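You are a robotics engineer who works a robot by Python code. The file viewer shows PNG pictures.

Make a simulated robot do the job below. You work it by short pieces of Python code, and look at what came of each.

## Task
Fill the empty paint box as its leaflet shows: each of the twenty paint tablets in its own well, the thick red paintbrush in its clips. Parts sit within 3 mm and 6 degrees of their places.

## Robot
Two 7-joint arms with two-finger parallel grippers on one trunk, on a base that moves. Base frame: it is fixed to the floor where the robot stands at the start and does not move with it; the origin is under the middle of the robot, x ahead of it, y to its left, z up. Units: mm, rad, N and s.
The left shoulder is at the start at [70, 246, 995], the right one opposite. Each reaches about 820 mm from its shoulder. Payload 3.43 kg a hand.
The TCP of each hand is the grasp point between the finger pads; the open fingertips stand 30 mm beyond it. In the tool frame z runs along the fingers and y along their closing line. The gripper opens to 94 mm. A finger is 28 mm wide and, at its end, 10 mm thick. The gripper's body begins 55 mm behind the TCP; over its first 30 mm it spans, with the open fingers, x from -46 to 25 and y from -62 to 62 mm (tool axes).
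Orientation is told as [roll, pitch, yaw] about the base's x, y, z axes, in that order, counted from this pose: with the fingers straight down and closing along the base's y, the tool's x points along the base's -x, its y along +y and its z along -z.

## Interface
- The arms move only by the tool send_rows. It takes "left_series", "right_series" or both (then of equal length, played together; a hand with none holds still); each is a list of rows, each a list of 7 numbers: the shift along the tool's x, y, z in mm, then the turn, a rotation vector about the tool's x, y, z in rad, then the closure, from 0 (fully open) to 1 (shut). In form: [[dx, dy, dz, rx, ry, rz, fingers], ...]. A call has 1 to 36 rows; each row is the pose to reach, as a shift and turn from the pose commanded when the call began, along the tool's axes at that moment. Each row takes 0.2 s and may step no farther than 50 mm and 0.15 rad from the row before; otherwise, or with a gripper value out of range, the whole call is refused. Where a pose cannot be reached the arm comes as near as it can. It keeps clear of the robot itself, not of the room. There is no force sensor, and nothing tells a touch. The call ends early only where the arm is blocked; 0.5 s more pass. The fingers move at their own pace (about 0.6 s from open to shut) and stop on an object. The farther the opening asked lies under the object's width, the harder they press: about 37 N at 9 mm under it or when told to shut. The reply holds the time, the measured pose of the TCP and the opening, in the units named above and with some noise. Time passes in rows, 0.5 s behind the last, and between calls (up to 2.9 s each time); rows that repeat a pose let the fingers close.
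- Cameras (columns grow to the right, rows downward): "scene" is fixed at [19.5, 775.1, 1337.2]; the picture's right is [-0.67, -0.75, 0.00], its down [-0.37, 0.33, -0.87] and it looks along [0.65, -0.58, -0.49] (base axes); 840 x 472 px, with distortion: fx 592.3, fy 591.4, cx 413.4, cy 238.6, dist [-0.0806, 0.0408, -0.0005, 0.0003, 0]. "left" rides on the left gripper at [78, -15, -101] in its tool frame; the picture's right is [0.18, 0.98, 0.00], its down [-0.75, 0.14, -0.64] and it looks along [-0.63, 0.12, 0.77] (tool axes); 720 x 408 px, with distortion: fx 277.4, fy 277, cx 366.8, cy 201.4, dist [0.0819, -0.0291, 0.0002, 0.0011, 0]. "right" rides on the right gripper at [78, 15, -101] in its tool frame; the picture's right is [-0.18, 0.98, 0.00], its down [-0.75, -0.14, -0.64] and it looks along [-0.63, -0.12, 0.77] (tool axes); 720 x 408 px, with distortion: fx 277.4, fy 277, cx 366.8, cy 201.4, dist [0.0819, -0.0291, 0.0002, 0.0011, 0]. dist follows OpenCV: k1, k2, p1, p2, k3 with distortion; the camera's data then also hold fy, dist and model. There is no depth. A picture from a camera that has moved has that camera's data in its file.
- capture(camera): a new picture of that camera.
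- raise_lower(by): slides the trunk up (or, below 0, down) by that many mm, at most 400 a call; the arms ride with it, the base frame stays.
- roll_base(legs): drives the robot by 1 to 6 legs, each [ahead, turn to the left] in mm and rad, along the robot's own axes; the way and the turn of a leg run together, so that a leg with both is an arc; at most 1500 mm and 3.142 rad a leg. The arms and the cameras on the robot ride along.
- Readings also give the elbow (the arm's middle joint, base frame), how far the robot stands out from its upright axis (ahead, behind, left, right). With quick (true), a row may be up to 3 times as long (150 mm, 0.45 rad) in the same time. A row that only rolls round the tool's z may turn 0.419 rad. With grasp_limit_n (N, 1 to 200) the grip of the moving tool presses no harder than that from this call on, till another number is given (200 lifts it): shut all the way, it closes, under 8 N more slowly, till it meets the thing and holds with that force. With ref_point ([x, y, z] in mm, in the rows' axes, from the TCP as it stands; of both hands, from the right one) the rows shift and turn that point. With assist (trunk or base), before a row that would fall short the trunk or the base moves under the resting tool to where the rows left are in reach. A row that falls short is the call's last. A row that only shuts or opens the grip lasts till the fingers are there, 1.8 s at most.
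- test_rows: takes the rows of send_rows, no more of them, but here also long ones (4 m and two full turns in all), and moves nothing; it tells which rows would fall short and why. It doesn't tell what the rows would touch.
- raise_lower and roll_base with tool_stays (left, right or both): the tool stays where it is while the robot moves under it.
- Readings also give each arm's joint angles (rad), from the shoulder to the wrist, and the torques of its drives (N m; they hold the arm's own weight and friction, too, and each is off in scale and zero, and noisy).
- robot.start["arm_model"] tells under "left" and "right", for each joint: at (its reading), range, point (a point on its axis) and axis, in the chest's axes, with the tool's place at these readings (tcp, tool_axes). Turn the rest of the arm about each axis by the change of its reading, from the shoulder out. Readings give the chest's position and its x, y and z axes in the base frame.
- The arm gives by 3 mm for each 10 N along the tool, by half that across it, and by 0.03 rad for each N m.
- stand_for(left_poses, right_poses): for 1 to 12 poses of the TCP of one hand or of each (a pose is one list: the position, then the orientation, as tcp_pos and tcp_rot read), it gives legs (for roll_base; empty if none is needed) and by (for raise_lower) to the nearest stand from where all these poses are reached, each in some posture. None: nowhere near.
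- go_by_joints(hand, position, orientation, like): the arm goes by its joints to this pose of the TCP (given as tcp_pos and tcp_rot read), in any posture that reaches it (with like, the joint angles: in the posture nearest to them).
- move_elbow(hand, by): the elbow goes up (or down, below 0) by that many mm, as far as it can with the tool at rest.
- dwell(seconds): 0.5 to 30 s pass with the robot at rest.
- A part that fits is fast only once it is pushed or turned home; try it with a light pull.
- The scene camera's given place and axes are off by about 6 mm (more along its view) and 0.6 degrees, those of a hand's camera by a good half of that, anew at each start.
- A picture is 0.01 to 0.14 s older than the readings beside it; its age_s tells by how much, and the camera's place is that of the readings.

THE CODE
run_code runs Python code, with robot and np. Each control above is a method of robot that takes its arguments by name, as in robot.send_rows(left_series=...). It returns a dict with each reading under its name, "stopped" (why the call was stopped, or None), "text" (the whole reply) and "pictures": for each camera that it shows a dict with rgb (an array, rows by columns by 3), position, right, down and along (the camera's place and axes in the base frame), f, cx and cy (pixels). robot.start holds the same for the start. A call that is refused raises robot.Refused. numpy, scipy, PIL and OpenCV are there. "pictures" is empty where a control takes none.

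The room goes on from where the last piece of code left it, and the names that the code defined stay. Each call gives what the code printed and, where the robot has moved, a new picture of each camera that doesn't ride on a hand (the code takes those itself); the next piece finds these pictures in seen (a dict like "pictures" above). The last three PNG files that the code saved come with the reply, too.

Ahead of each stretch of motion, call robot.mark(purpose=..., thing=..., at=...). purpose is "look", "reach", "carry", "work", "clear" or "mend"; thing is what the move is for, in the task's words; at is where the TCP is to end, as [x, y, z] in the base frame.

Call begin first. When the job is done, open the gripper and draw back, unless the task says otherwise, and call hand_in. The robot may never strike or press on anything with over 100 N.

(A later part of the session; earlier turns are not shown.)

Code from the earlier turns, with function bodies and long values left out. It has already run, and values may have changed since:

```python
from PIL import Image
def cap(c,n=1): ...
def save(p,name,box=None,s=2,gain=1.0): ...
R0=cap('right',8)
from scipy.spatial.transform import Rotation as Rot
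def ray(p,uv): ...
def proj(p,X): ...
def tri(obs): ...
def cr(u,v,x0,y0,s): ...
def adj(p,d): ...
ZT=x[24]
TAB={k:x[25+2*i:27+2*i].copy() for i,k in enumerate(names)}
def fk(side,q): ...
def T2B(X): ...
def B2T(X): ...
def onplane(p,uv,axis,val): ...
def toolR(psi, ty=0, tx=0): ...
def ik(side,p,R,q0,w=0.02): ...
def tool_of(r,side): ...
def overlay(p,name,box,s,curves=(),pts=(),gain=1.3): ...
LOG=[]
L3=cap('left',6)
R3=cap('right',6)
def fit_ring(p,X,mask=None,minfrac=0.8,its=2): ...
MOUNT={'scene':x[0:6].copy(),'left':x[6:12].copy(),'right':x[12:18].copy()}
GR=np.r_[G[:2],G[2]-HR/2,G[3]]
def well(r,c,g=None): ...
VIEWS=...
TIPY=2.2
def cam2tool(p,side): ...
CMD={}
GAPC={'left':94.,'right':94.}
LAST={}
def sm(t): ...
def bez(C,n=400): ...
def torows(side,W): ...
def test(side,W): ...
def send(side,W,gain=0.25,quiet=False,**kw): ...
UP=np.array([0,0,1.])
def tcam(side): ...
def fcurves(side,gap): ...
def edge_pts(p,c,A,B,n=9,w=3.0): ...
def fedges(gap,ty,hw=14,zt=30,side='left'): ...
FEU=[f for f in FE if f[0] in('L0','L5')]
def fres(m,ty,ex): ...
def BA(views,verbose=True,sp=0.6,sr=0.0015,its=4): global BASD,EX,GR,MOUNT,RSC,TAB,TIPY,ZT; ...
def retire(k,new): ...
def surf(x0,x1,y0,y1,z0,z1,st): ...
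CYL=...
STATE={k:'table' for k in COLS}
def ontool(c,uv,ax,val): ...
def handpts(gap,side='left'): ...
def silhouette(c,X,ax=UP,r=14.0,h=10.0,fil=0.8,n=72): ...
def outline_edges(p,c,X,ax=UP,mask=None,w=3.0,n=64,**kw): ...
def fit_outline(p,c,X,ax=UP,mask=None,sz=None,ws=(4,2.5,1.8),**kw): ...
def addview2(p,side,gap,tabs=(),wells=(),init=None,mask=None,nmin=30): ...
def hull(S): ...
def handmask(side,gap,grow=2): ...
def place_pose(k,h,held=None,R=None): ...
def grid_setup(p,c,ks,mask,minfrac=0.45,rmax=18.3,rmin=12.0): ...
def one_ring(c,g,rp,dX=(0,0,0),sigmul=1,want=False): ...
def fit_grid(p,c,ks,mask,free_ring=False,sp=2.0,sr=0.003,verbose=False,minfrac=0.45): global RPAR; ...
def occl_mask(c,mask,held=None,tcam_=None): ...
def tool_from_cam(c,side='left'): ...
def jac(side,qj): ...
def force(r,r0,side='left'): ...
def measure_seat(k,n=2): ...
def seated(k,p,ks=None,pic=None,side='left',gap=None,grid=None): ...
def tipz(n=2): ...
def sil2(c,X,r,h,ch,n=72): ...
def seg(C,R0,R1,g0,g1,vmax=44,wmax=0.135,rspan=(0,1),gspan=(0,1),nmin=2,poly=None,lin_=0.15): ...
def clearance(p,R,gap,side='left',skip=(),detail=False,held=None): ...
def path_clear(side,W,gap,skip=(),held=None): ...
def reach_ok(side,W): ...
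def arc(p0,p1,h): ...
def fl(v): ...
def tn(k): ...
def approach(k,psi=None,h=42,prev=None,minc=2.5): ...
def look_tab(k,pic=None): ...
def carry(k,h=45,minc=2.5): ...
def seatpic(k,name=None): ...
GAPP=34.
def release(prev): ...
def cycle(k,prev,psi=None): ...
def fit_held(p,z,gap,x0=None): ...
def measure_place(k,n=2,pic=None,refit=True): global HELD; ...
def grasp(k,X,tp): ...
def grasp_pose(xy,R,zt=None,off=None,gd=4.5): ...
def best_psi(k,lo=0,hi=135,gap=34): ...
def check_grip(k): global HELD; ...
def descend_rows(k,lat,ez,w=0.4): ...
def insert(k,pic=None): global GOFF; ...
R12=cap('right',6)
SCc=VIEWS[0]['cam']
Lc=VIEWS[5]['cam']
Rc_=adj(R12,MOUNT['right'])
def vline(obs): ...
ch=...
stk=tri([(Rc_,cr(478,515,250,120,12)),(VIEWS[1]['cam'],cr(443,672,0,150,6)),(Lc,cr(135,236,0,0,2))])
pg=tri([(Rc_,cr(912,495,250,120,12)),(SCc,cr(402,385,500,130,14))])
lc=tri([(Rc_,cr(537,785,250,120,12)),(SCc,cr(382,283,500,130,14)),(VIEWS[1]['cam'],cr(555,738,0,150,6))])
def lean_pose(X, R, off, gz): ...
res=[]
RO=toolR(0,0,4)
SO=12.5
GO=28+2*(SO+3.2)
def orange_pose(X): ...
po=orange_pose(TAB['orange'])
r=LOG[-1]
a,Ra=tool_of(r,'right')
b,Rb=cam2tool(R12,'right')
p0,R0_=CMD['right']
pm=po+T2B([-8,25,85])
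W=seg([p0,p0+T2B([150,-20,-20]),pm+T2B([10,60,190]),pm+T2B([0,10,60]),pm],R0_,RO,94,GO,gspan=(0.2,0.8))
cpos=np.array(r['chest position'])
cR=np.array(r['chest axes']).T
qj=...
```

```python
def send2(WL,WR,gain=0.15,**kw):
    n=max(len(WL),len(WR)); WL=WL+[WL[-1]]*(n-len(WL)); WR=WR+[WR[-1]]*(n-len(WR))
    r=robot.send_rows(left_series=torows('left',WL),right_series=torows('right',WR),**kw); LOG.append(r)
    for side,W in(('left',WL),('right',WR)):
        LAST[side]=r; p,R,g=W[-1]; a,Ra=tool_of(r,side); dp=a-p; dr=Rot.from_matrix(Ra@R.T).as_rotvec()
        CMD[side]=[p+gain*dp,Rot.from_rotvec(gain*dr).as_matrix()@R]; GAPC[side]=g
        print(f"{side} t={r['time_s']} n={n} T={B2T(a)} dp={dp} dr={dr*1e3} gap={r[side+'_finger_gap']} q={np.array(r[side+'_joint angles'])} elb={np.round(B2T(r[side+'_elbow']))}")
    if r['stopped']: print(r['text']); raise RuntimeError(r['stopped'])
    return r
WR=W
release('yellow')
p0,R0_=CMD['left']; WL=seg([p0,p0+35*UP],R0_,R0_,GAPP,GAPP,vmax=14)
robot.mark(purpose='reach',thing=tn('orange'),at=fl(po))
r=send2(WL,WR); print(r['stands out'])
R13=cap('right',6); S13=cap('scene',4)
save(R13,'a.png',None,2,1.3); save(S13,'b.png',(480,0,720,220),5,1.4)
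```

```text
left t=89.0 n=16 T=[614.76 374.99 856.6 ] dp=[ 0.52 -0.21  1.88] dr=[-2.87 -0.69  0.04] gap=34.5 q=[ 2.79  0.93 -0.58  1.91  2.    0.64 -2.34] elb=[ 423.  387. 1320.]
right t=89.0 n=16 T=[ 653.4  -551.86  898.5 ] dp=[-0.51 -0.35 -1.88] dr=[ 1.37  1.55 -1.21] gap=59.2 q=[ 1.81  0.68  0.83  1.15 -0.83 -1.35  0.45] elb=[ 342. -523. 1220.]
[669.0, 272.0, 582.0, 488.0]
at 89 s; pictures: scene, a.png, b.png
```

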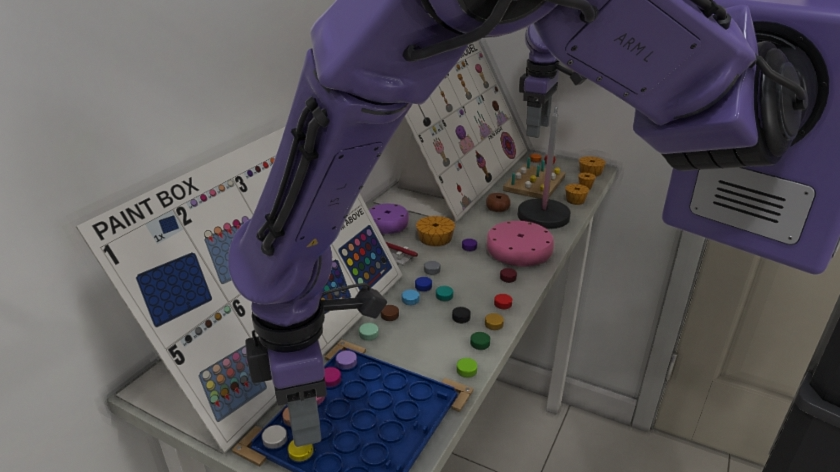

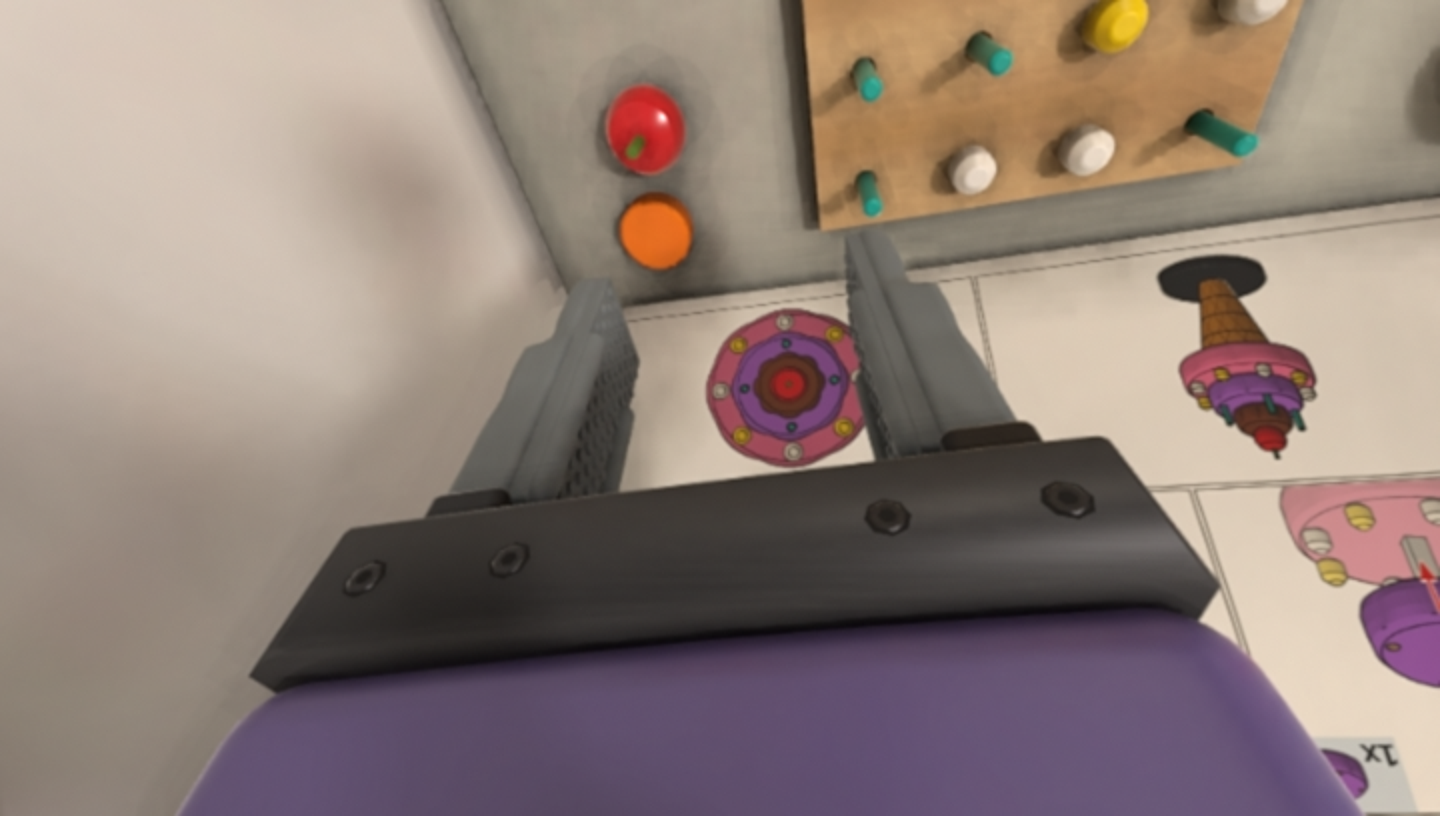

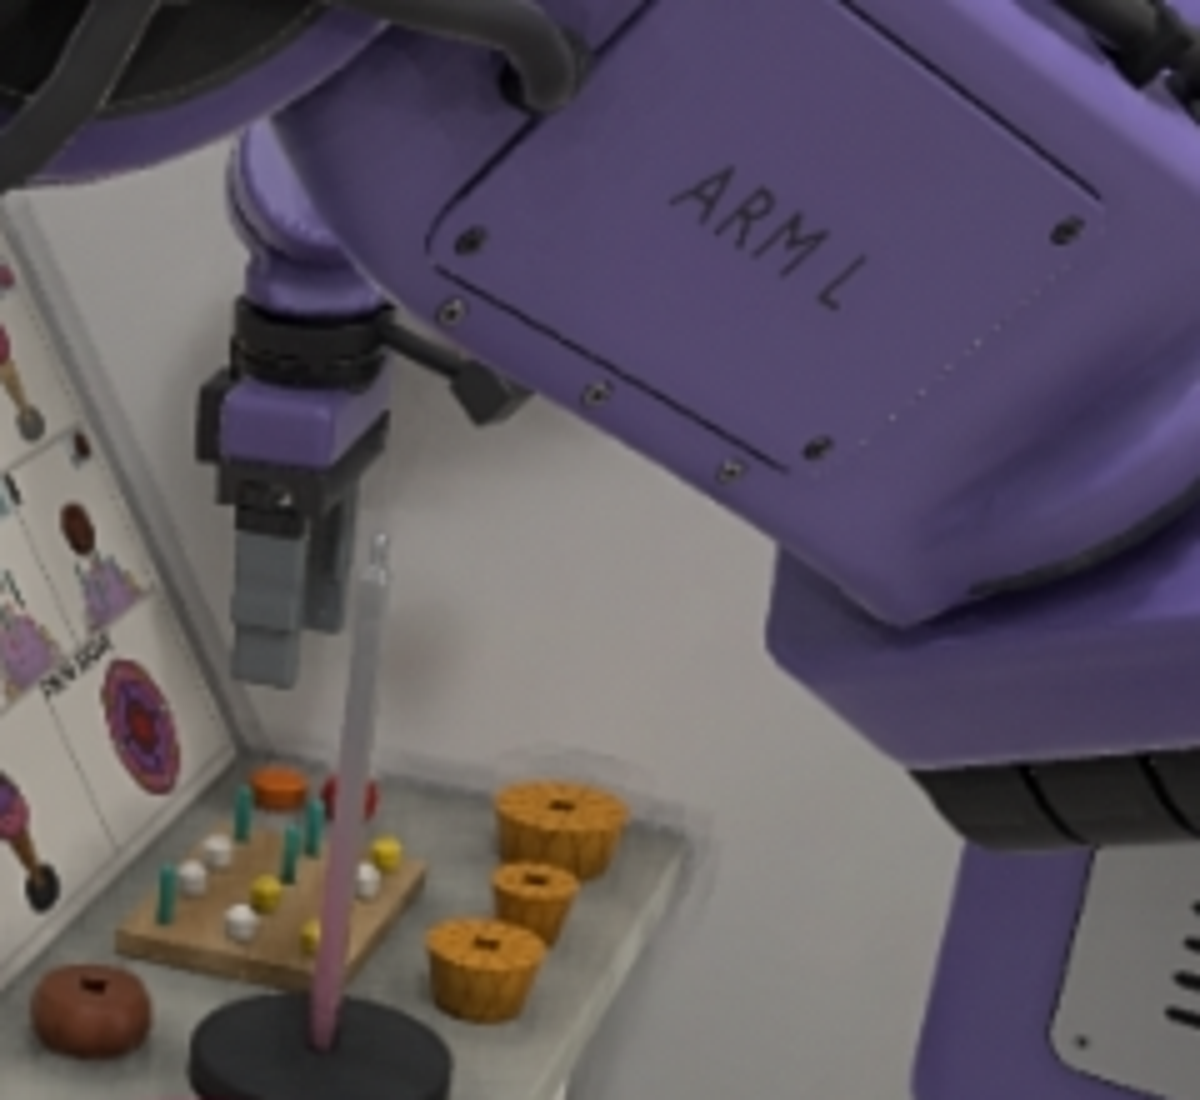

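```python
def fedges(gap,ty,hw=14,zt=30,side='left'):
    g=gap/2+ty; m=1 if side=='left' else -1
    E={'E1':([11,m*g,zt],[-11,m*g,zt]),'E2':([-hw,m*g,26],[-hw,m*g,14]),'E3':([hw,m*(g+1.5),zt],[hw,m*(g+4),zt]),'E4':([hw,-m*(g+1.5),zt],[hw,-m*(g+4),zt])}
    if gap>45: E['E5']=([11,-m*g,zt],[-11,-m*g,zt]); E['E6']=([-hw,-m*g,26],[-hw,-m*g,14])
    else: E['E7']=([hw,-m*g,28],[hw,-m*g,12])
    return E
c=tcam('right'); FR=[]
for nm,p,gap in [('R0',R0,94.0),('R3',R3,94.0),('R13',R13,59.3)]:
    for k,(A,B) in fedges(gap,0.6,side='right').items():
        e=edge_pts(p,c,A,B,n=7 if k not in('E3','E4') else 3,w=4); a,b=proj(c,[A,B]); d=(b-a)/np.linalg.norm(b-a); nn=np.array([-d[1],d[0]])
        o_=(e[:,:2]-a)@nn; print(nm,k,o_,round(e[:,2].mean(),2))
        if e[:,2].mean()>0.09 and np.median(np.abs(o_-np.median(o_)))<0.35: FR.append((nm,'right',gap,k,e))
print([(f[0],f[3]) for f in FR])
FEU=[f for f in FEU if f[1]=='left']+FR
VIEWS.append(addview2(R13,'right',59.3,tabs=['orange'])); VIEWS.append(addview2(R12,'right',94,tabs=['orange','violet','grey','dblue']))
keep=(dict(MOUNT),GR.copy(),ZT,{k:v.copy() for k,v in TAB.items()},TIPY)
BA(VIEWS); print(B2T([*TAB['orange'],ZT]))
Xo=np.r_[TAB['orange'],ZT]; MR=MOUNT['right'].copy(); ZTR=ZT
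MOUNT,GR,ZT,TAB,TIPY=keep; MOUNT['right']=MR; TAB['orange']=Xo[:2]
q=adj(R13,MR); o=fit_outline(R13,q,Xo,sz=5); print(B2T(o[0]),o[1:3]); o=fit_outline(R13,q,np.r_[Xo[:2],ZT]); print(B2T(o[0]),o[1:3])
print('table end',onplane(q,[cr(445,20,0,0,2),cr(557,283,0,0,2)],2,779.5),'board',onplane(q,[cr(803,5,0,0,2),cr(821,229,0,0,2)],2,791),'cherry',onplane(q,cr(646,129,0,0,2),2,792))
overlay(R13,'a.png',(240,30,480,220),6,fcurves('right',59.3)+[hull(silhouette(q,o[0]))],gain=1.3)
```

```text
R0 E1 [-1.23 -1.12 -1.18 -0.96 -1.13 -0.96 -0.6 ] 0.24
R0 E2 [2.23 2.27 2.29 2.43 2.14 2.35 2.4 ] 0.21
R0 E3 [4.16 4.23 4.64] 0.15
R0 E4 [-3.92  3.49 -4.41] 0.08
R0 E5 [-1.06 -1.2  -1.13 -1.2  -1.27 -0.99 -1.35] 0.18
R0 E6 [-3.31 -3.12 -3.14 -3.43 -3.43 -3.53 -3.15] 0.27
R3 E1 [-1.37 -1.81 -2.17  2.17 -2.37 -1.95 -4.33] 0.02
R3 E2 [2.16 2.21 2.27 2.47 2.12 2.4  2.45] 0.22
R3 E3 [4.18 4.28 4.69] 0.06
R3 E4 [-3.89 -4.33 -4.4 ] 0.06
R3 E5 [-1.2  -1.11 -1.14 -1.25 -1.22 -1.04 -1.37] 0.25
R3 E6 [ 3.64 -3.34 -2.62 -2.07 -2.41 -3.74 -3.18] 0.1
R13 E1 [ 4.12 -1.56 -1.2  -1.21 -1.13 -1.07 -0.84] 0.15
R13 E2 [1.02 1.55 1.51 1.51 0.98 1.28 1.57] 0.28
R13 E3 [4.13 4.41 4.75] 0.03
R13 E4 [-3.36 -7.66 -7.69] 0.04
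R13 E5 [-0.45 -0.75 -0.77 -1.14 -0.69 -0.58 -0.97] 0.14
R13 E6 [-1.56 -1.3  -2.23 -2.13 -1.69 -1.45  1.62] 0.09
[('R0', 'E1'), ('R0', 'E2'), ('R0', 'E3'), ('R0', 'E5'), ('R0', 'E6'), ('R3', 'E2'), ('R3', 'E5'), ('R13', 'E1'), ('R13', 'E2'), ('R13', 'E5')]
orange [ 2.93 -2.91 -5.14] 0.11 64
orange [  68.4  -38.8 -104.4] 0.21 64
violet [ 0.92  4.2  -9.41] 0.1 64
grey [-5.07 -6.63 11.76] 0.16 64
dblue [  0.58   7.14 -10.19] 0.1 64
scene [-4.49 -0.79  3.52 13.45  0.02 -3.34] sd [1.3  1.16 0.93 1.   1.22 1.35]
left [-2.75 -2.35  4.44  1.84  0.51 -2.89] sd [0.16 0.34 0.44 1.32 1.   0.69]
right [-0.16  4.26  1.96 -4.22 -0.99  4.12] sd [0.2  0.36 0.44 1.41 1.19 0.91]
grid [462.42 489.96 783.61] 0.3444 ZT 790.19 tipy 0.39 rsc 1.0029 EX [ 0.12  0.3  -0.44 -0.19 -0.06] sd [0.54 0.49 0.66 0.   0.67 0.19 0.  ]
fing [ 0.37 -0.2   0.25 -0.2   1.06 -0.49 -0.25  0.31 -0.93 -0.09 -0.34 -0.19  0.28 -0.25 -0.7  -0.53  0.18 -0.49 -0.3  -0.02  1.81]
left 0.78 [-0.77 -0.94  0.19 -0.93  0.82 -0.04]
left 1.48 [-1.31 -0.11  0.4  -0.45  0.11 -0.28]
right 0.76 [ 0.63 -0.19 -0.15 -0.32 -0.74 -0.26]
right 1.51 [-0.05 -0.01  0.62  0.12  0.82 -1.8 ]
[ 662.98 -593.12  790.19]
[ 665.15 -595.58  785.25] (0.1090309874673494, 64)
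[ 663.09 -593.79  790.45] (0.3920301982660419, 64)
table end [[ 586.25 -646.19  779.5 ]
 [ 682.14 -647.49  779.5 ]] board [[ 600.89 -529.69  791.  ]
 [ 669.89 -529.51  791.  ]] cherry [[ 625.03 -586.09  792.  ]]
at 89 s; pictures: a.png
```

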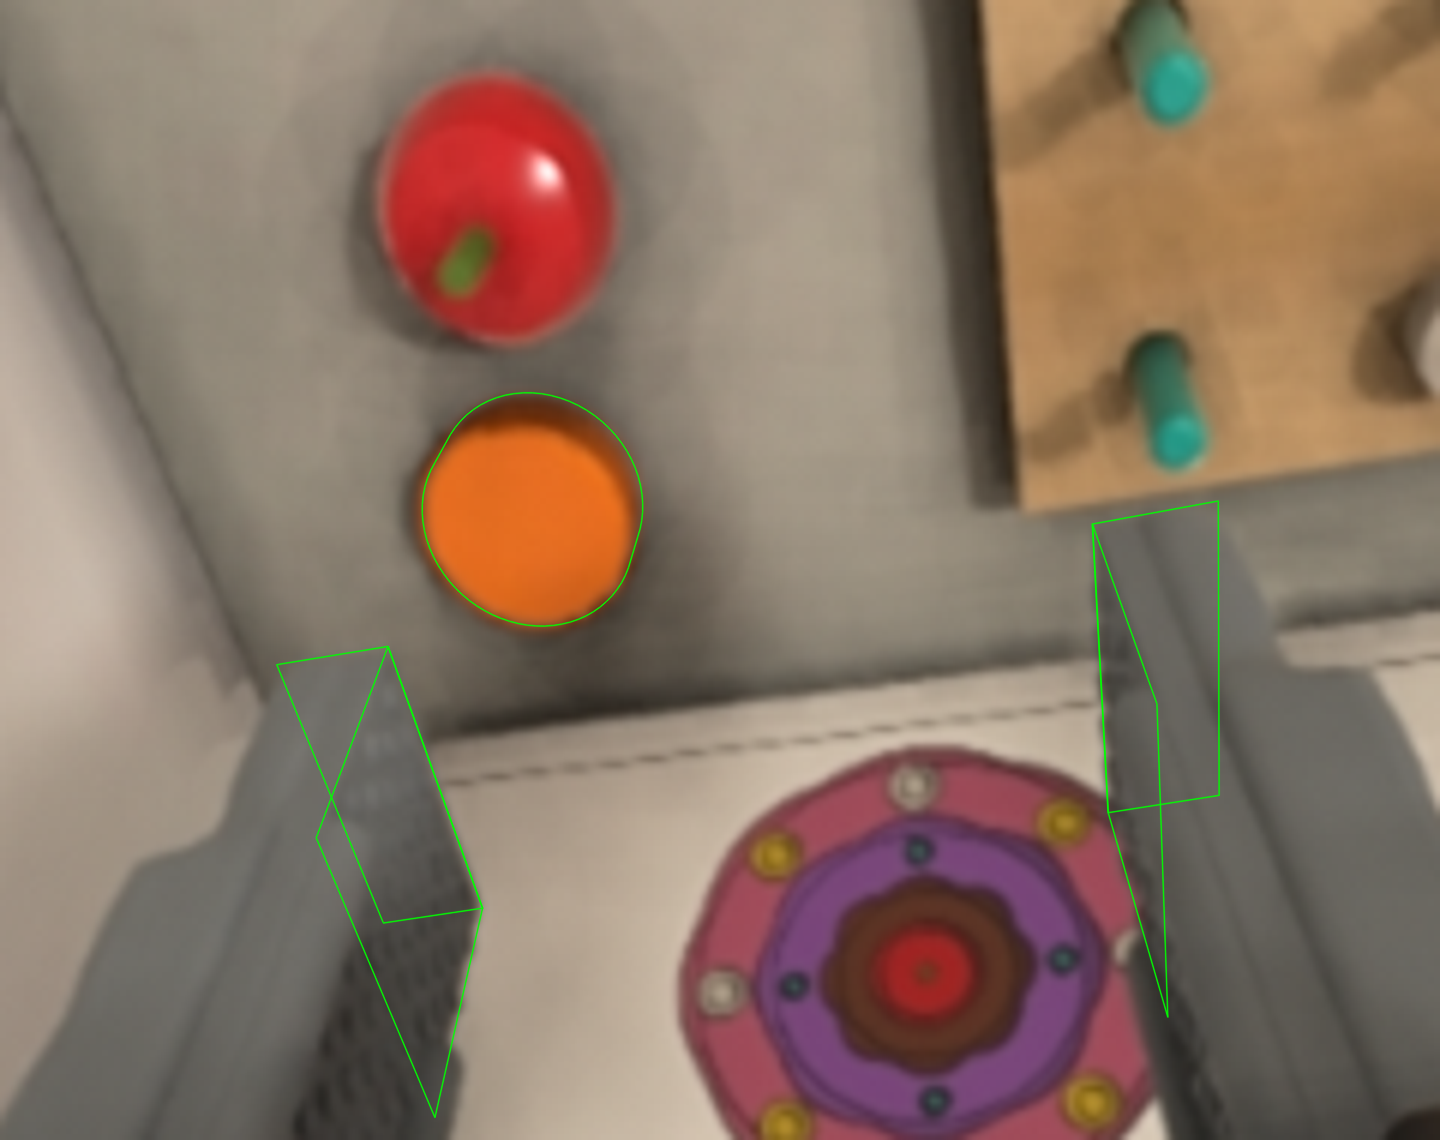

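```python
SO=10.0; TAB['orange']=T2B([663,-593.5,0])[:2]; CYL['cherry']=(624.5,-585.5,13.5,804)
po=orange_pose(TAB['orange']); p0,R0_=CMD['right']
W=seg([p0,po+T2B([0,3,55]),po+30*UP,po],R0_,RO,GO,GO,vmax=24)
print(path_clear('right',W,None,skip=['orange'])); reach_ok('right',W)
robot.mark(purpose='reach',thing=tn('orange'),at=fl(po))
r=send('right',W,gain=0.15)
R14=cap('right',4); q=adj(R14,MOUNT['right']); tp,tR=cam2tool(R14,'right')
o=fit_outline(R14,q,np.r_[TAB['orange'],ZT],mask=handmask('right',GO,1),ws=(6,4,2.5,1.8)); print(B2T(o[0]),o[1:3],tR.T@(o[0]-tp))
oz=fit_outline(R14,q,o[0],mask=handmask('right',GO,1),sz=5); print(B2T(oz[0]),oz[1:3])
overlay(R14,'a.png',(240,30,480,230),6,fcurves('right',59.3)+[hull(silhouette(q,o[0]))],gain=1.4)
```

```text
('wall', 7.6, 5)
t=90.6 n=6 T=[ 661.83 -583.69  815.3 ] dp=[-1.27 -2.88 -0.08] dr=[ 1.37  1.55 -1.21] gap=59.2 q=[ 1.55  0.57  0.87  0.82 -0.79 -1.24  0.25] elb=[ 370. -505. 1158.] chz=1178.7
[ 664.22 -593.38  790.45] (0.38196805772829734, 64) [-1.22 -9.36 25.44]
[ 665.45 -593.94  788.09] (0.22976051793213514, 64)
at 91 s; pictures: scene, a.png
```

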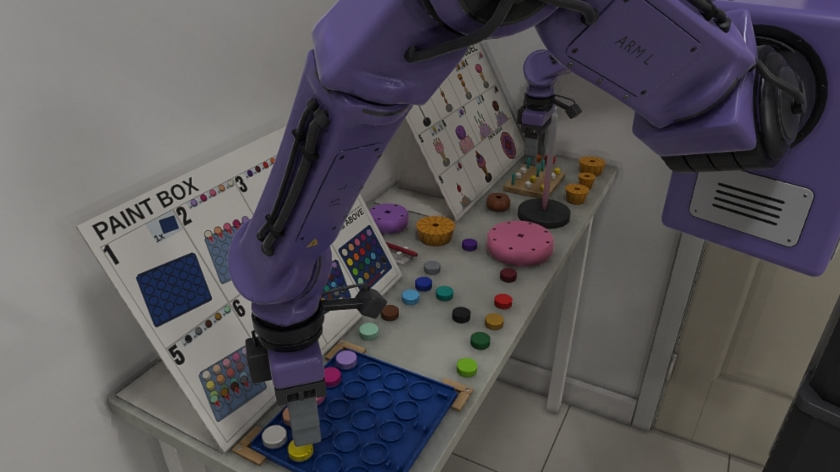

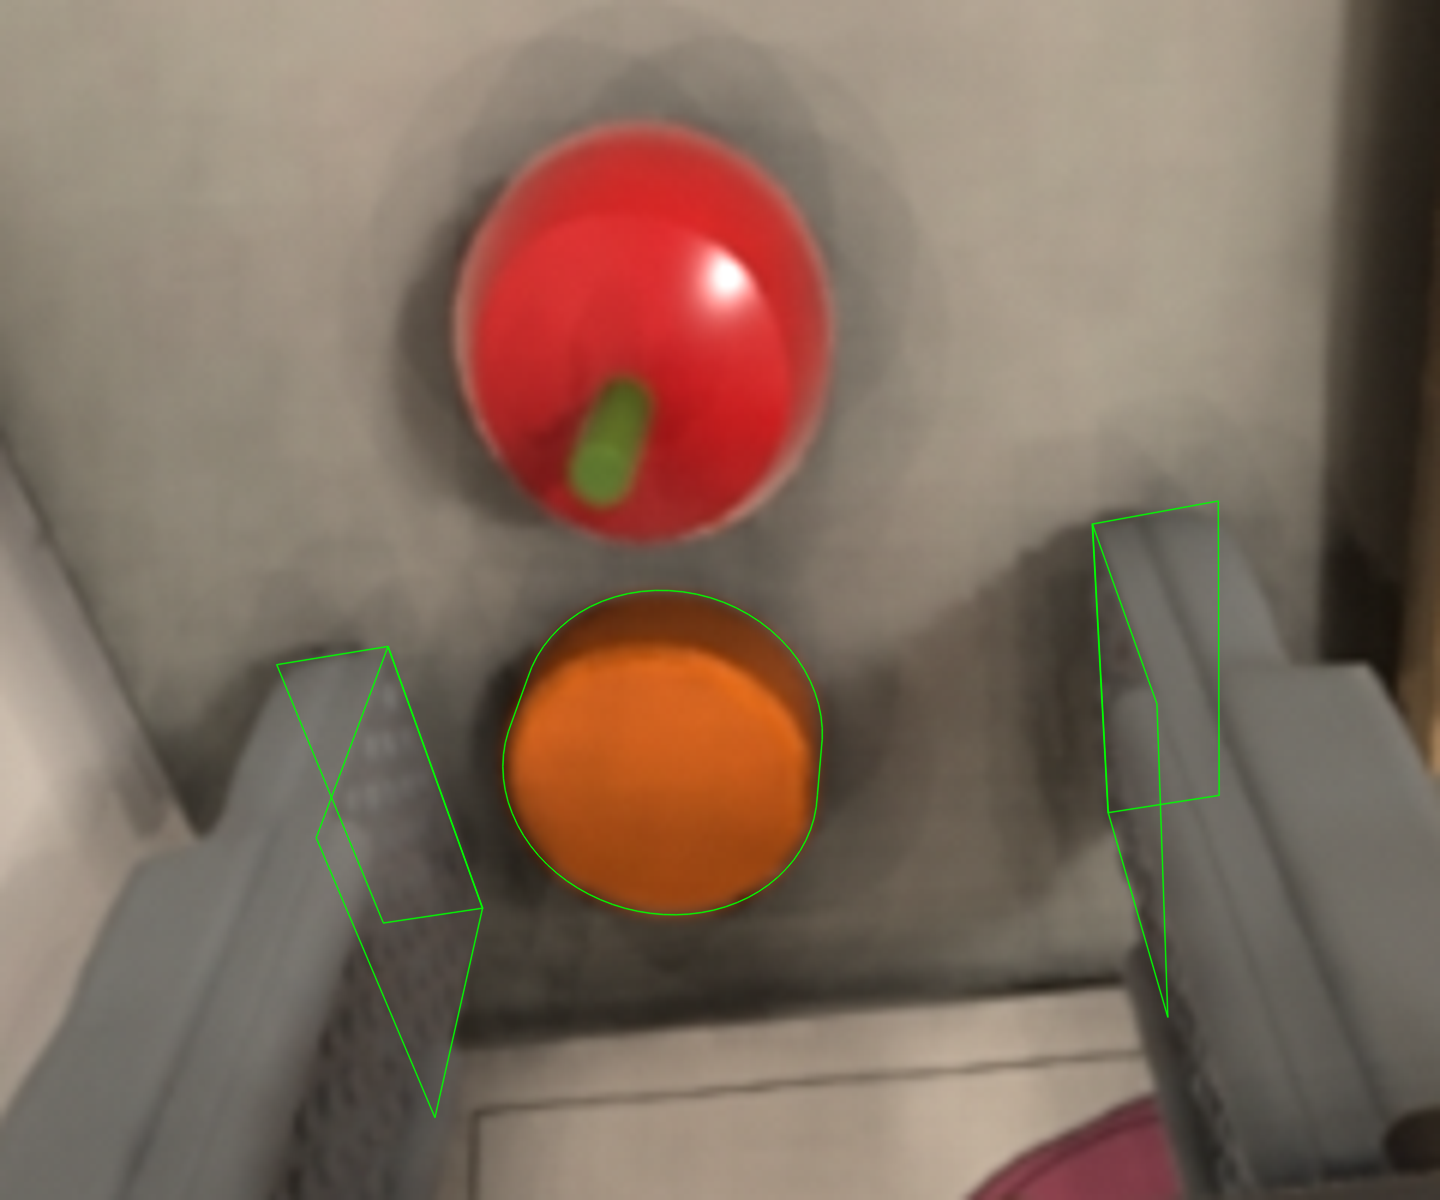

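```python
p0,R0_=CMD['right']
r=send('right',[(p0-0.9*UP,R0_,50),(p0-0.9*UP,R0_,19)],gain=0.1,grasp_limit_n=20)
R15=cap('right',3); tp,tR=cam2tool(R15,'right'); q=adj(R15,MOUNT['right'])
o=fit_outline(R15,q,np.r_[(tp+tR@[-1,0,25])[:2],ZT],mask=handmask('right',27,1),ws=(4,2.5,1.8)); HO=tR.T@(o[0]-tp); print(HO,o[1:3])
overlay(R15,'a.png',(280,60,450,220),6,[hull(silhouette(q,o[0]))],gain=1.4)
STATE['orange']='hand'
HS=T2B([596,-45,0])[:2]; RS=toolR(0,0,2); ps=np.r_[HS,ZT+0.3]-RS@HO
p0,R0_=CMD['right']
W=seg([p0,p0+T2B([0,4,90]),p0+T2B([5,30,260]),T2B([670,-330,1090]),ps+T2B([20,-20,240]),ps+80*UP,ps],R0_,RS,19,19,rspan=(0.3,0.7),vmax=46)
r=LAST['right']; cpos=np.array(r['chest position']); cR=np.array(r['chest axes']).T; qj=np.array(r['right_joint angles'])
def segdist(P_,A,B): t=np.clip((P_-A)@(B-A)/((B-A)@(B-A)),0,1); return np.linalg.norm(P_-A-t*(B-A))
for p,R,g in W:
    qj,e=ik('right',cR.T@(p-cpos),cR.T@R,qj); pts=B2T(cpos+fk('right',qj)[2]@cR.T)
    print(B2T(p).round(),'elbow',pts[3].round(),'forearm-rod',round(segdist(np.array([553,-319,1012]),pts[3],pts[5])),clearance(p,R,27,'right',detail=True,held=HO)[:2])
test('right',W)
```

```text
t=93.0 n=2 T=[ 662.65 -582.29  815.  ] dp=[-0.78 -0.85  0.53] dr=[ 0.22  0.98 -1.03] gap=26.7 q=[ 1.55  0.57  0.87  0.82 -0.79 -1.24  0.24] elb=[ 372. -503. 1152.] chz=1178.7
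[-0.26 -0.21 23.7 ] (0.06769776457423404, 34)
[ 664. -581.  822.] elbow [ 369. -504. 1160.] forearm-rod 231 [('wall', 7.5), ('cherry', 11.9)]
[ 664. -580.  836.] elbow [ 366. -507. 1169.] forearm-rod 235 [('wall', 8.6), ('cherry', 12.0)]
[ 664. -578.  855.] elbow [ 362. -512. 1182.] forearm-rod 241 [('wall', 11.2), ('cherry', 20.6)]
[ 664. -573.  878.] elbow [ 357. -516. 1197.] forearm-rod 247 [('wall', 16.3), ('cherrystalk', 36.5)]
[ 664. -563.  905.] elbow [ 352. -518. 1213.] forearm-rod 252 [('wall', 25.7), ('cherrystalk', 59.8)]
[ 665. -548.  933.] elbow [ 347. -519. 1231.] forearm-rod 255 [('wall', 40.7), ('leaf2', 74.1)]
[ 664. -526.  961.] elbow [ 343. -518. 1248.] forearm-rod 255 [('wall', 62.7), ('leaf2', 88.2)]
[ 663. -497.  986.] elbow [ 341. -513. 1265.] forearm-rod 253 [('wall', 91.6), ('leaf2', 101.4)]
[ 661. -462. 1006.] elbow [ 341. -506. 1280.] forearm-rod 248 [('leaf2', 113.1), ('rod', 120.9)]
[ 659. -423. 1021.] elbow [ 345. -496. 1294.] forearm-rod 241 [('rod', 104.3), ('leaf2', 122.9)]
[ 655. -380. 1030.] elbow [ 351. -482. 1305.] forearm-rod 236 [('rod', 85.4), ('leaf2', 130.7)]
[ 651. -336. 1034.] elbow [ 359. -466. 1314.] forearm-rod 232 [('rod', 74.5), ('leaf2', 136.5)]
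[ 645. -292. 1032.] elbow [ 369. -447. 1320.] forearm-rod 230 [('rod', 69.3), ('leaf2', 140.3)]
[ 639. -249. 1026.] elbow [ 380. -425. 1322.] forearm-rod 231 [('rod', 75.0), ('leaf2', 142.2)]
[ 633. -207. 1015.] elbow [ 392. -402. 1321.] forearm-rod 232 [('rod', 95.6), ('leaf2', 142.4)]
[ 626. -168. 1000.] elbow [ 404. -378. 1316.] forearm-rod 234 [('rod', 112.3), ('leaf2', 145.1)]
[ 620. -133.  980.] elbow [ 414. -353. 1308.] forearm-rod 235 [('pinkscoop', 133.7), ('rod', 135.3)]
[ 613. -104.  957.] elbow [ 423. -330. 1295.] forearm-rod 233 [('pinkscoop', 111.6), ('cone', 125.3)]
[608. -80. 931.] elbow [ 431. -310. 1280.] forearm-rod 229 [('pinkscoop', 89.9), ('cone', 110.0)]
[603. -63. 904.] elbow [ 436. -293. 1264.] forearm-rod 223 [('pinkscoop', 69.4), ('maroon', 86.0)]
[600. -53. 878.] elbow [ 440. -281. 1247.] forearm-rod 215 [('pinkscoop', 52.8), ('maroon', 63.4)]
[597. -47. 855.] elbow [ 442. -272. 1232.] forearm-rod 207 [('teal', 44.4), ('pinkscoop', 44.5)]
[596. -45. 836.] elbow [ 444. -266. 1219.] forearm-rod 200 [('teal', 31.0), ('maroon', 32.8)]
[596. -44. 822.] elbow [ 444. -263. 1209.] forearm-rod 194 [('teal', 27.1), ('maroon', 28.8)]
[596. -44. 814.] elbow [ 445. -261. 1204.] forearm-rod 191 [('teal', 26.8), ('maroon', 28.7)]
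25 rows: every row is in reach
at 93 s; pictures: scene, a.png
```

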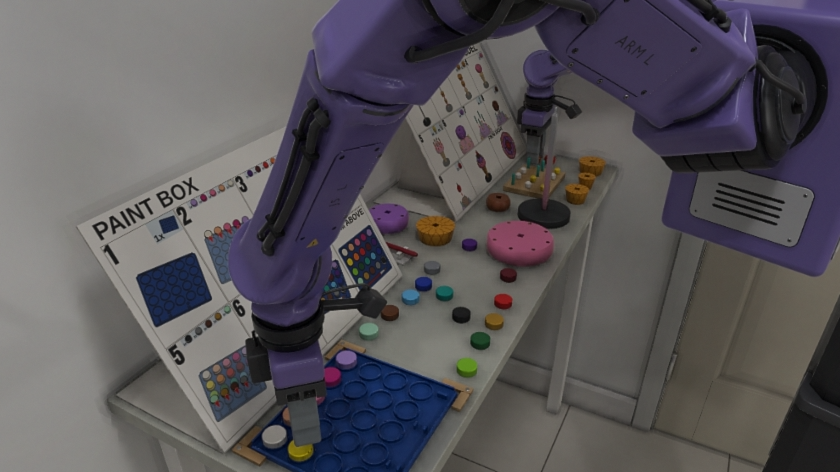

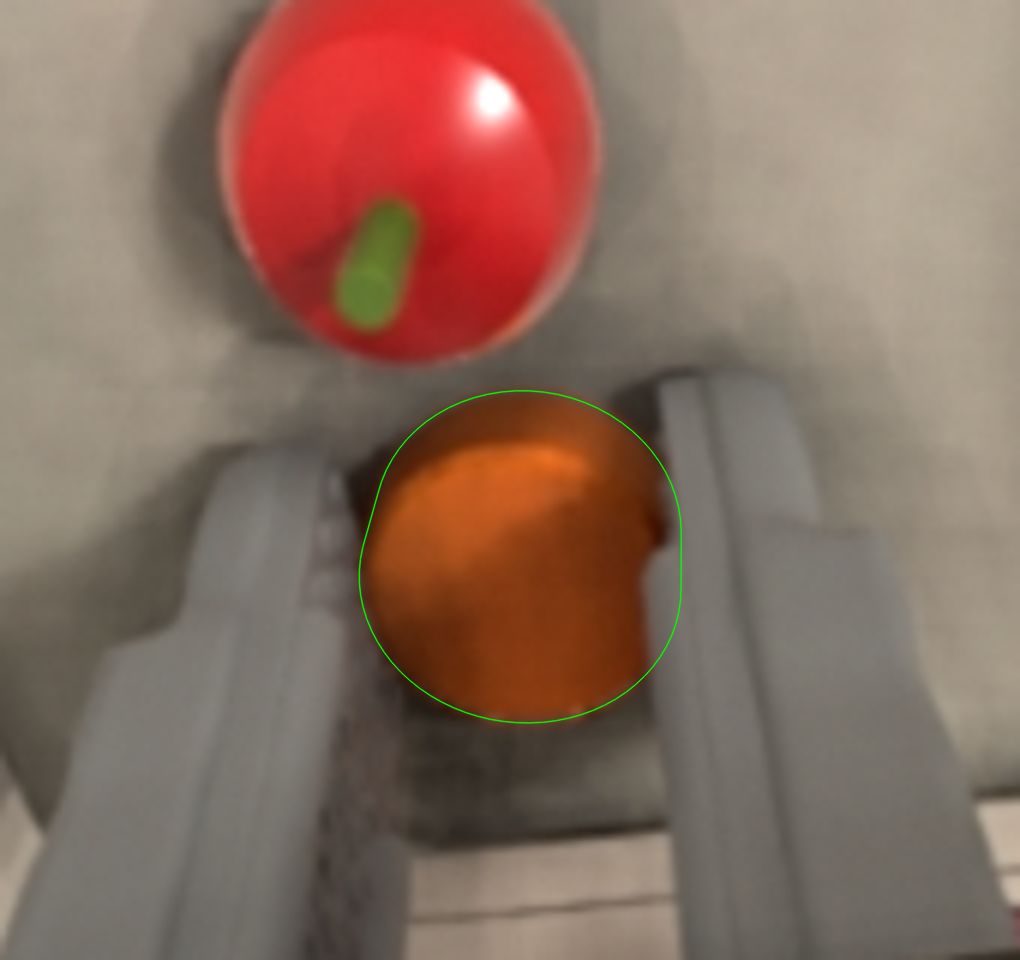

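```python
robot.mark(purpose='carry',thing=tn('orange'),at=fl(ps))
W[-1]=(W[-1][0]+1.2*UP,W[-1][1],19); W.append((ps,RS,19))
r=send('right',W,gain=0.1)
R16=cap('right',3); tp,tR=cam2tool(R16,'right'); q=adj(R16,MOUNT['right'])
o=fit_outline(R16,q,tp+tR@HO,mask=handmask('right',27,1),ws=(4,2.5,1.8)); print(tR.T@(o[0]-tp),B2T(o[0]),o[1:3])
save(R16,'a.png',None,2,1.3)
```

```text
t=98.8 n=26 T=[596.   -43.02 814.3 ] dp=[-0.07  0.98 -0.13] dr=[-4.53  0.49  2.8 ] gap=26.7 q=[ 1.69 -0.3   0.87  1.24 -0.86 -1.14  1.41] elb=[ 443. -267. 1194.] chz=1179.1
[-0.29  0.02 23.69] [596.74 -42.39 791.34] (0.23503821635407718, 34)
at 99 s; pictures: scene, a.png
```

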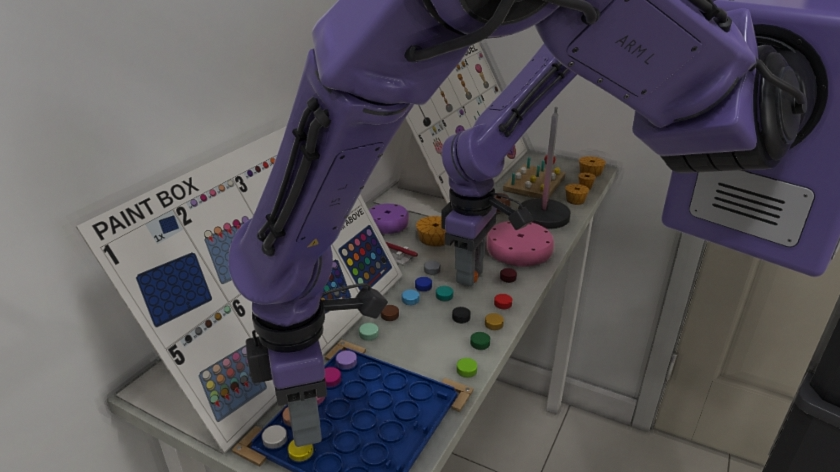

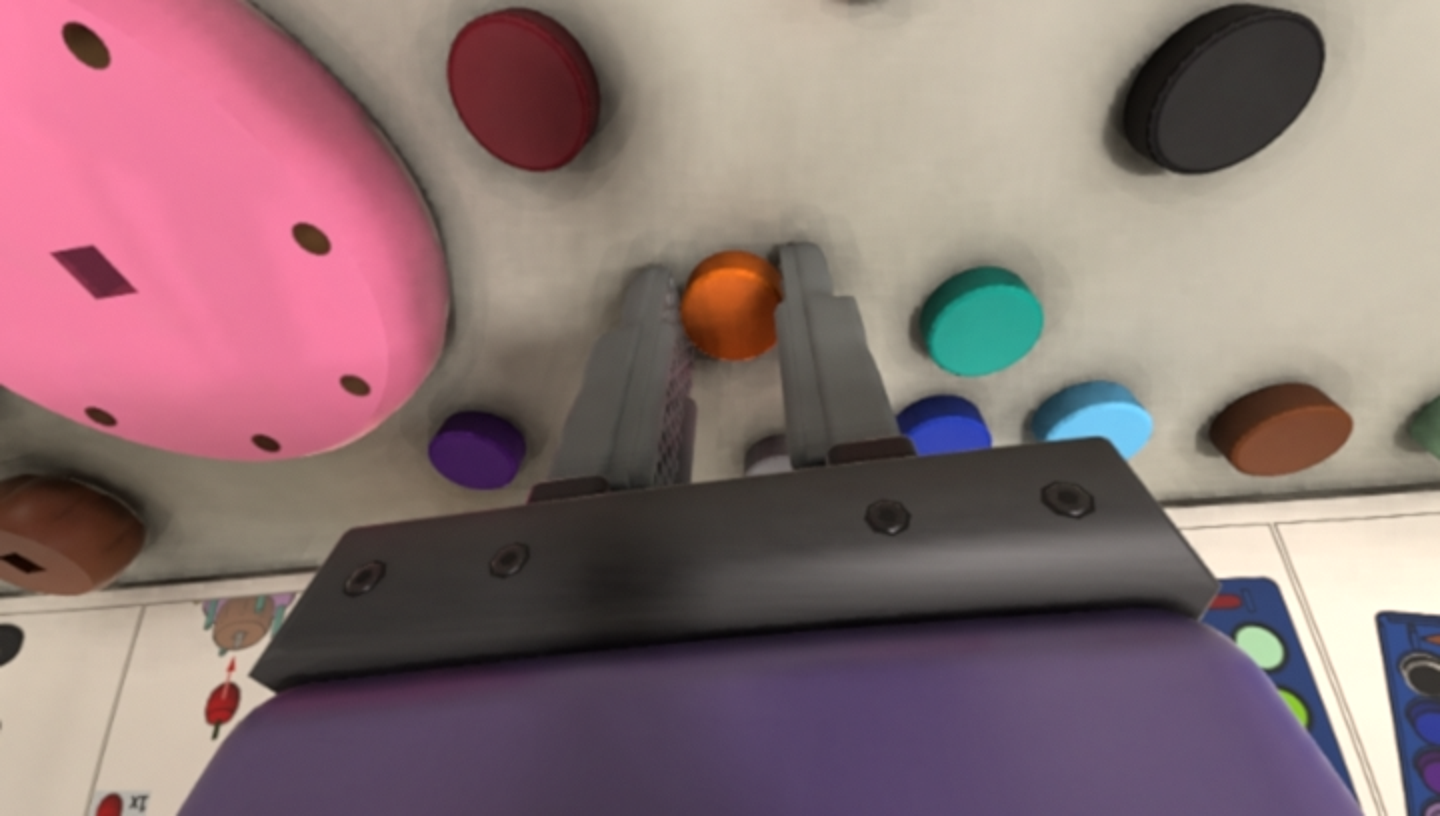

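```python
p0,R0_=CMD['right']; pk_=T2B([492,-268,1110]); Rk=toolR(15)
robot.mark(purpose='clear',thing=tn('orange'),at=fl(pk_))
send('right',[(p0,R0_,38)],gain=0,quiet=True)
TAB['orange']=o[0][:2].copy(); STATE['orange']='table'
W=seg([p0,p0+110*UP,p0+T2B([-20,-30,280]),pk_],R0_,Rk,38,60,rspan=(0.3,1),gspan=(0.3,0.8))
print(path_clear('right',W,None,skip=['orange'])); reach_ok('right',W)
r=send('right',W)
R17=cap('right',6); S17=cap('scene',4); SCc=adj(S17,MOUNT['scene'])
oo=fit_outline(S17,SCc,np.r_[TAB['orange'],ZT],ws=(3,2)); print(B2T(oo[0]),oo[1:3])
oo=fit_outline(R17,adj(R17,MOUNT['right']),np.r_[TAB['orange'],ZT],ws=(3,2)); print(B2T(oo[0]),oo[1:3]) if oo else None
save(R17,'a.png',None,2,1.3)
```

```text
('teal', 21.4, 1)
t=102.5 n=14 T=[ 491.1 -271.5 1107.3] dp=[ 0.34 -3.6  -2.7 ] dr=[ 6.14 -1.83 -1.  ] gap=59.6 q=[ 2.4   0.76  1.09  2.14 -0.51 -1.67  1.17] elb=[ 271. -522. 1338.] chz=1180.1
[596.33 -43.63 790.45] (0.14124942435994825, 64)
[597.2  -44.85 790.45] (0.17919690395791577, 64)
at 103 s; pictures: scene, a.png
```

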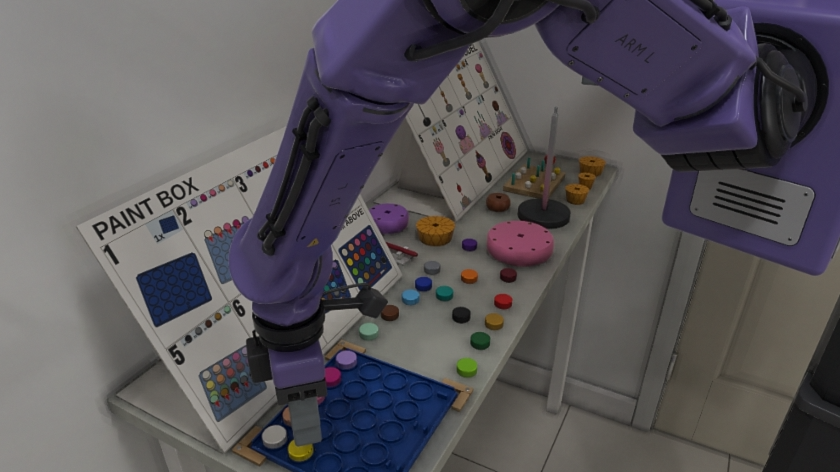

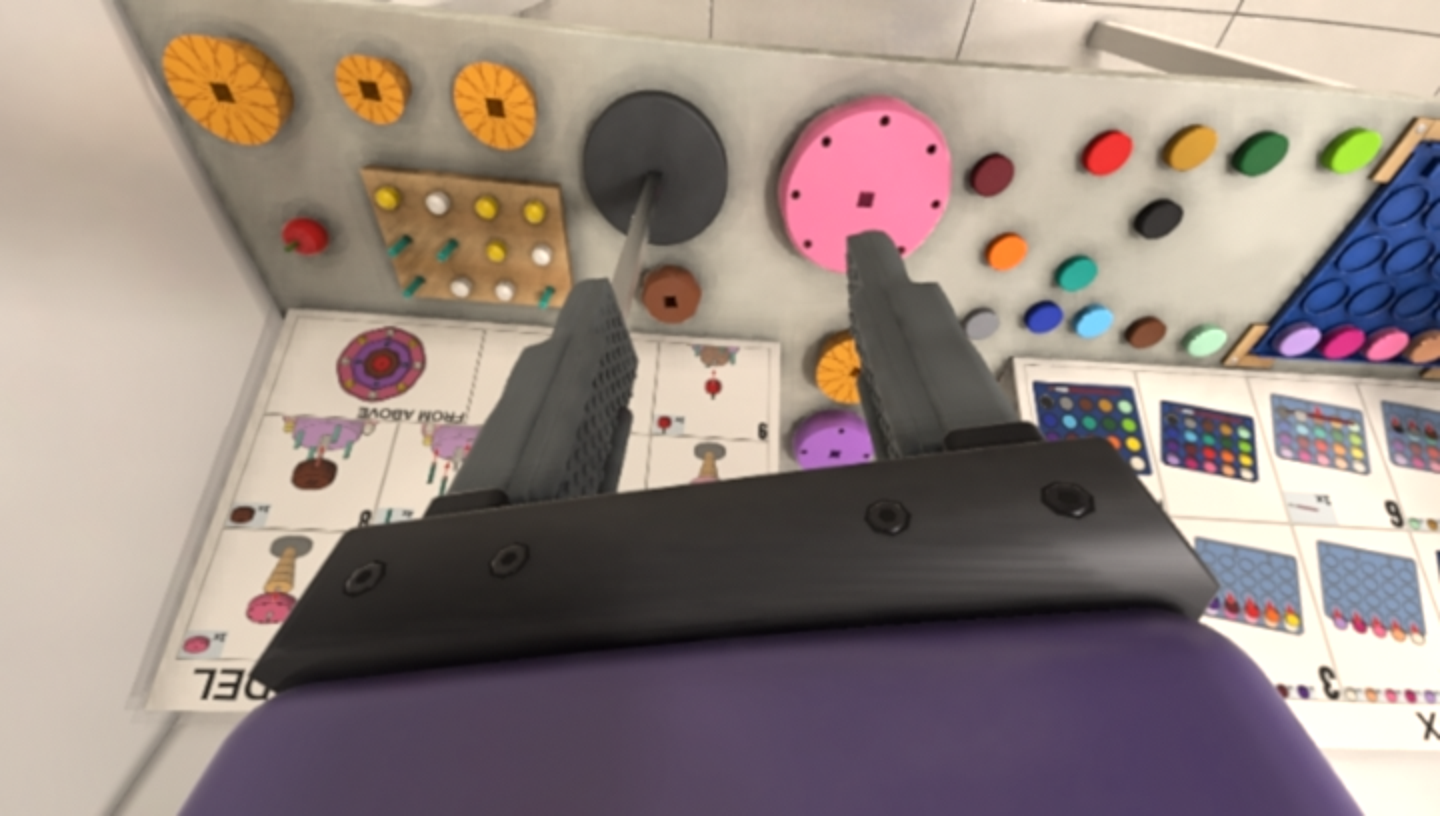

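```python
TAB['orange']=T2B([596.7,-43.6,0])[:2]
approach('orange',h=14); X,tp=look_tab('orange'); grasp('orange',X,tp); carry('orange'); insert('orange'); a=seatpic('orange')
b=cycle('red','orange')
Image.fromarray(np.hstack([a,b])).save('a.png')
```

```text
orange: psi 45 approach clear ('orange', 10.0, 15)
t=105.9 n=15 T=[593.25 -49.79 830.5 ] dp=[ 1.83 -0.66 -0.45] dr=[-0.91  0.43  2.4 ] gap=34.5 q=[ 2.15  0.02  0.4   1.91  2.11  0.51 -1.16] elb=[ 534.   96. 1317.] chz=1179.7
  seen [ 1.73 -0.9 ] dz 0.4 med 0.13 n 61 col [108.  52.  18.] track [ 2.02 -1.78  0.94]
t=107.8 n=5 T=[591.69 -48.8  815.4 ] dp=[-0.58 -0.16 -0.36] dr=[-1.33 -0.48  2.4 ] gap=26.5 q=[ 2.11  0.    0.39  1.89  2.1   0.48 -1.13] elb=[ 536.   91. 1305.] chz=1179.7
  held [-6.92 -0.09 25.26] med 0.22 n 32
  carry clear ('peach', 6.6, 14)
t=111.2 n=14 T=[616.23 339.18 832.6 ] dp=[0.24 1.92 3.35] dr=[-1.33 -0.48  2.4 ] gap=26.5 q=[ 2.61  0.91 -0.43  1.94  1.94  0.56 -2.15] elb=[ 448.  372. 1313.] chz=1180.3
  hover: held [-7.16  0.06 25.26] med 0.16 rings 7 camfix [-0.63  0.11  0.22] [-3.33  4.41 -2.6 ] | err [ 1.31  0.93 13.41]
t=112.7 n=6 T=[615.62 337.49 818.7 ] dp=[0.99 0.51 0.08] dr=[-0.23 -0.83  0.04] gap=26.5 q=[ 2.56  0.93 -0.41  1.92  1.92  0.54 -2.12] elb=[ 454.  375. 1304.] chz=1180.3
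  seat err [ 0.48 -0.15  1.65] camfix [-1.75  1.5   1.96]
red: psi 45 approach clear ('peach', 6.4, 1)
t=116.7 n=13 T=[516.05 -10.34 829.4 ] dp=[ 0.59 -1.45 -1.55] dr=[ 2.24  0.05 -1.6 ] gap=33.8 q=[ 2.3  -0.17  0.32  2.21  2.08  0.18 -0.79] elb=[ 492.   58. 1348.] chz=1178.4
  seen [ 0.16 -0.73] dz -0.8 med 0.12 n 58 col [97. 21. 20.] track [-0.48 -0.99 -1.17]
t=118.5 n=5 T=[515.48 -10.13 816.6 ] dp=[-0.26 -1.24  0.42] dr=[-0.43 -0.9   0.4 ] gap=26.8 q=[ 2.26 -0.21  0.29  2.19  2.08  0.13 -0.75] elb=[ 495.   46. 1337.] chz=1178.4
  held [-8.47  0.11 25.94] med 0.11 n 32
  carry clear ('pink', 8.3, 12)
t=121.4 n=12 T=[613.81 300.52 829.3 ] dp=[-1.15  1.79 -0.86] dr=[-0.43 -0.9   0.4 ] gap=26.8 q=[ 2.53  0.84 -0.34  2.    1.89  0.51 -1.97] elb=[ 469.  353. 1312.] chz=1180.1
  hover: held [-8.78  0.45 25.94] med 0.38 rings 9 camfix [-1.56  1.02  1.26] [-3.33  5.92 -2.4 ] | err [-1.2   1.9   9.88]
t=122.9 n=6 T=[614.83 298.35 821.1 ] dp=[0.   1.09 0.6 ] dr=[-0.36 -0.77  0.34] gap=26.8 q=[ 2.48  0.83 -0.32  1.99  1.91  0.48 -1.96] elb=[ 473.  349. 1312.] chz=1179.7
  seat err [-0.31  0.97  1.37] camfix [-1.36  1.29  1.22]
at 123 s; pictures: scene, a.png
```

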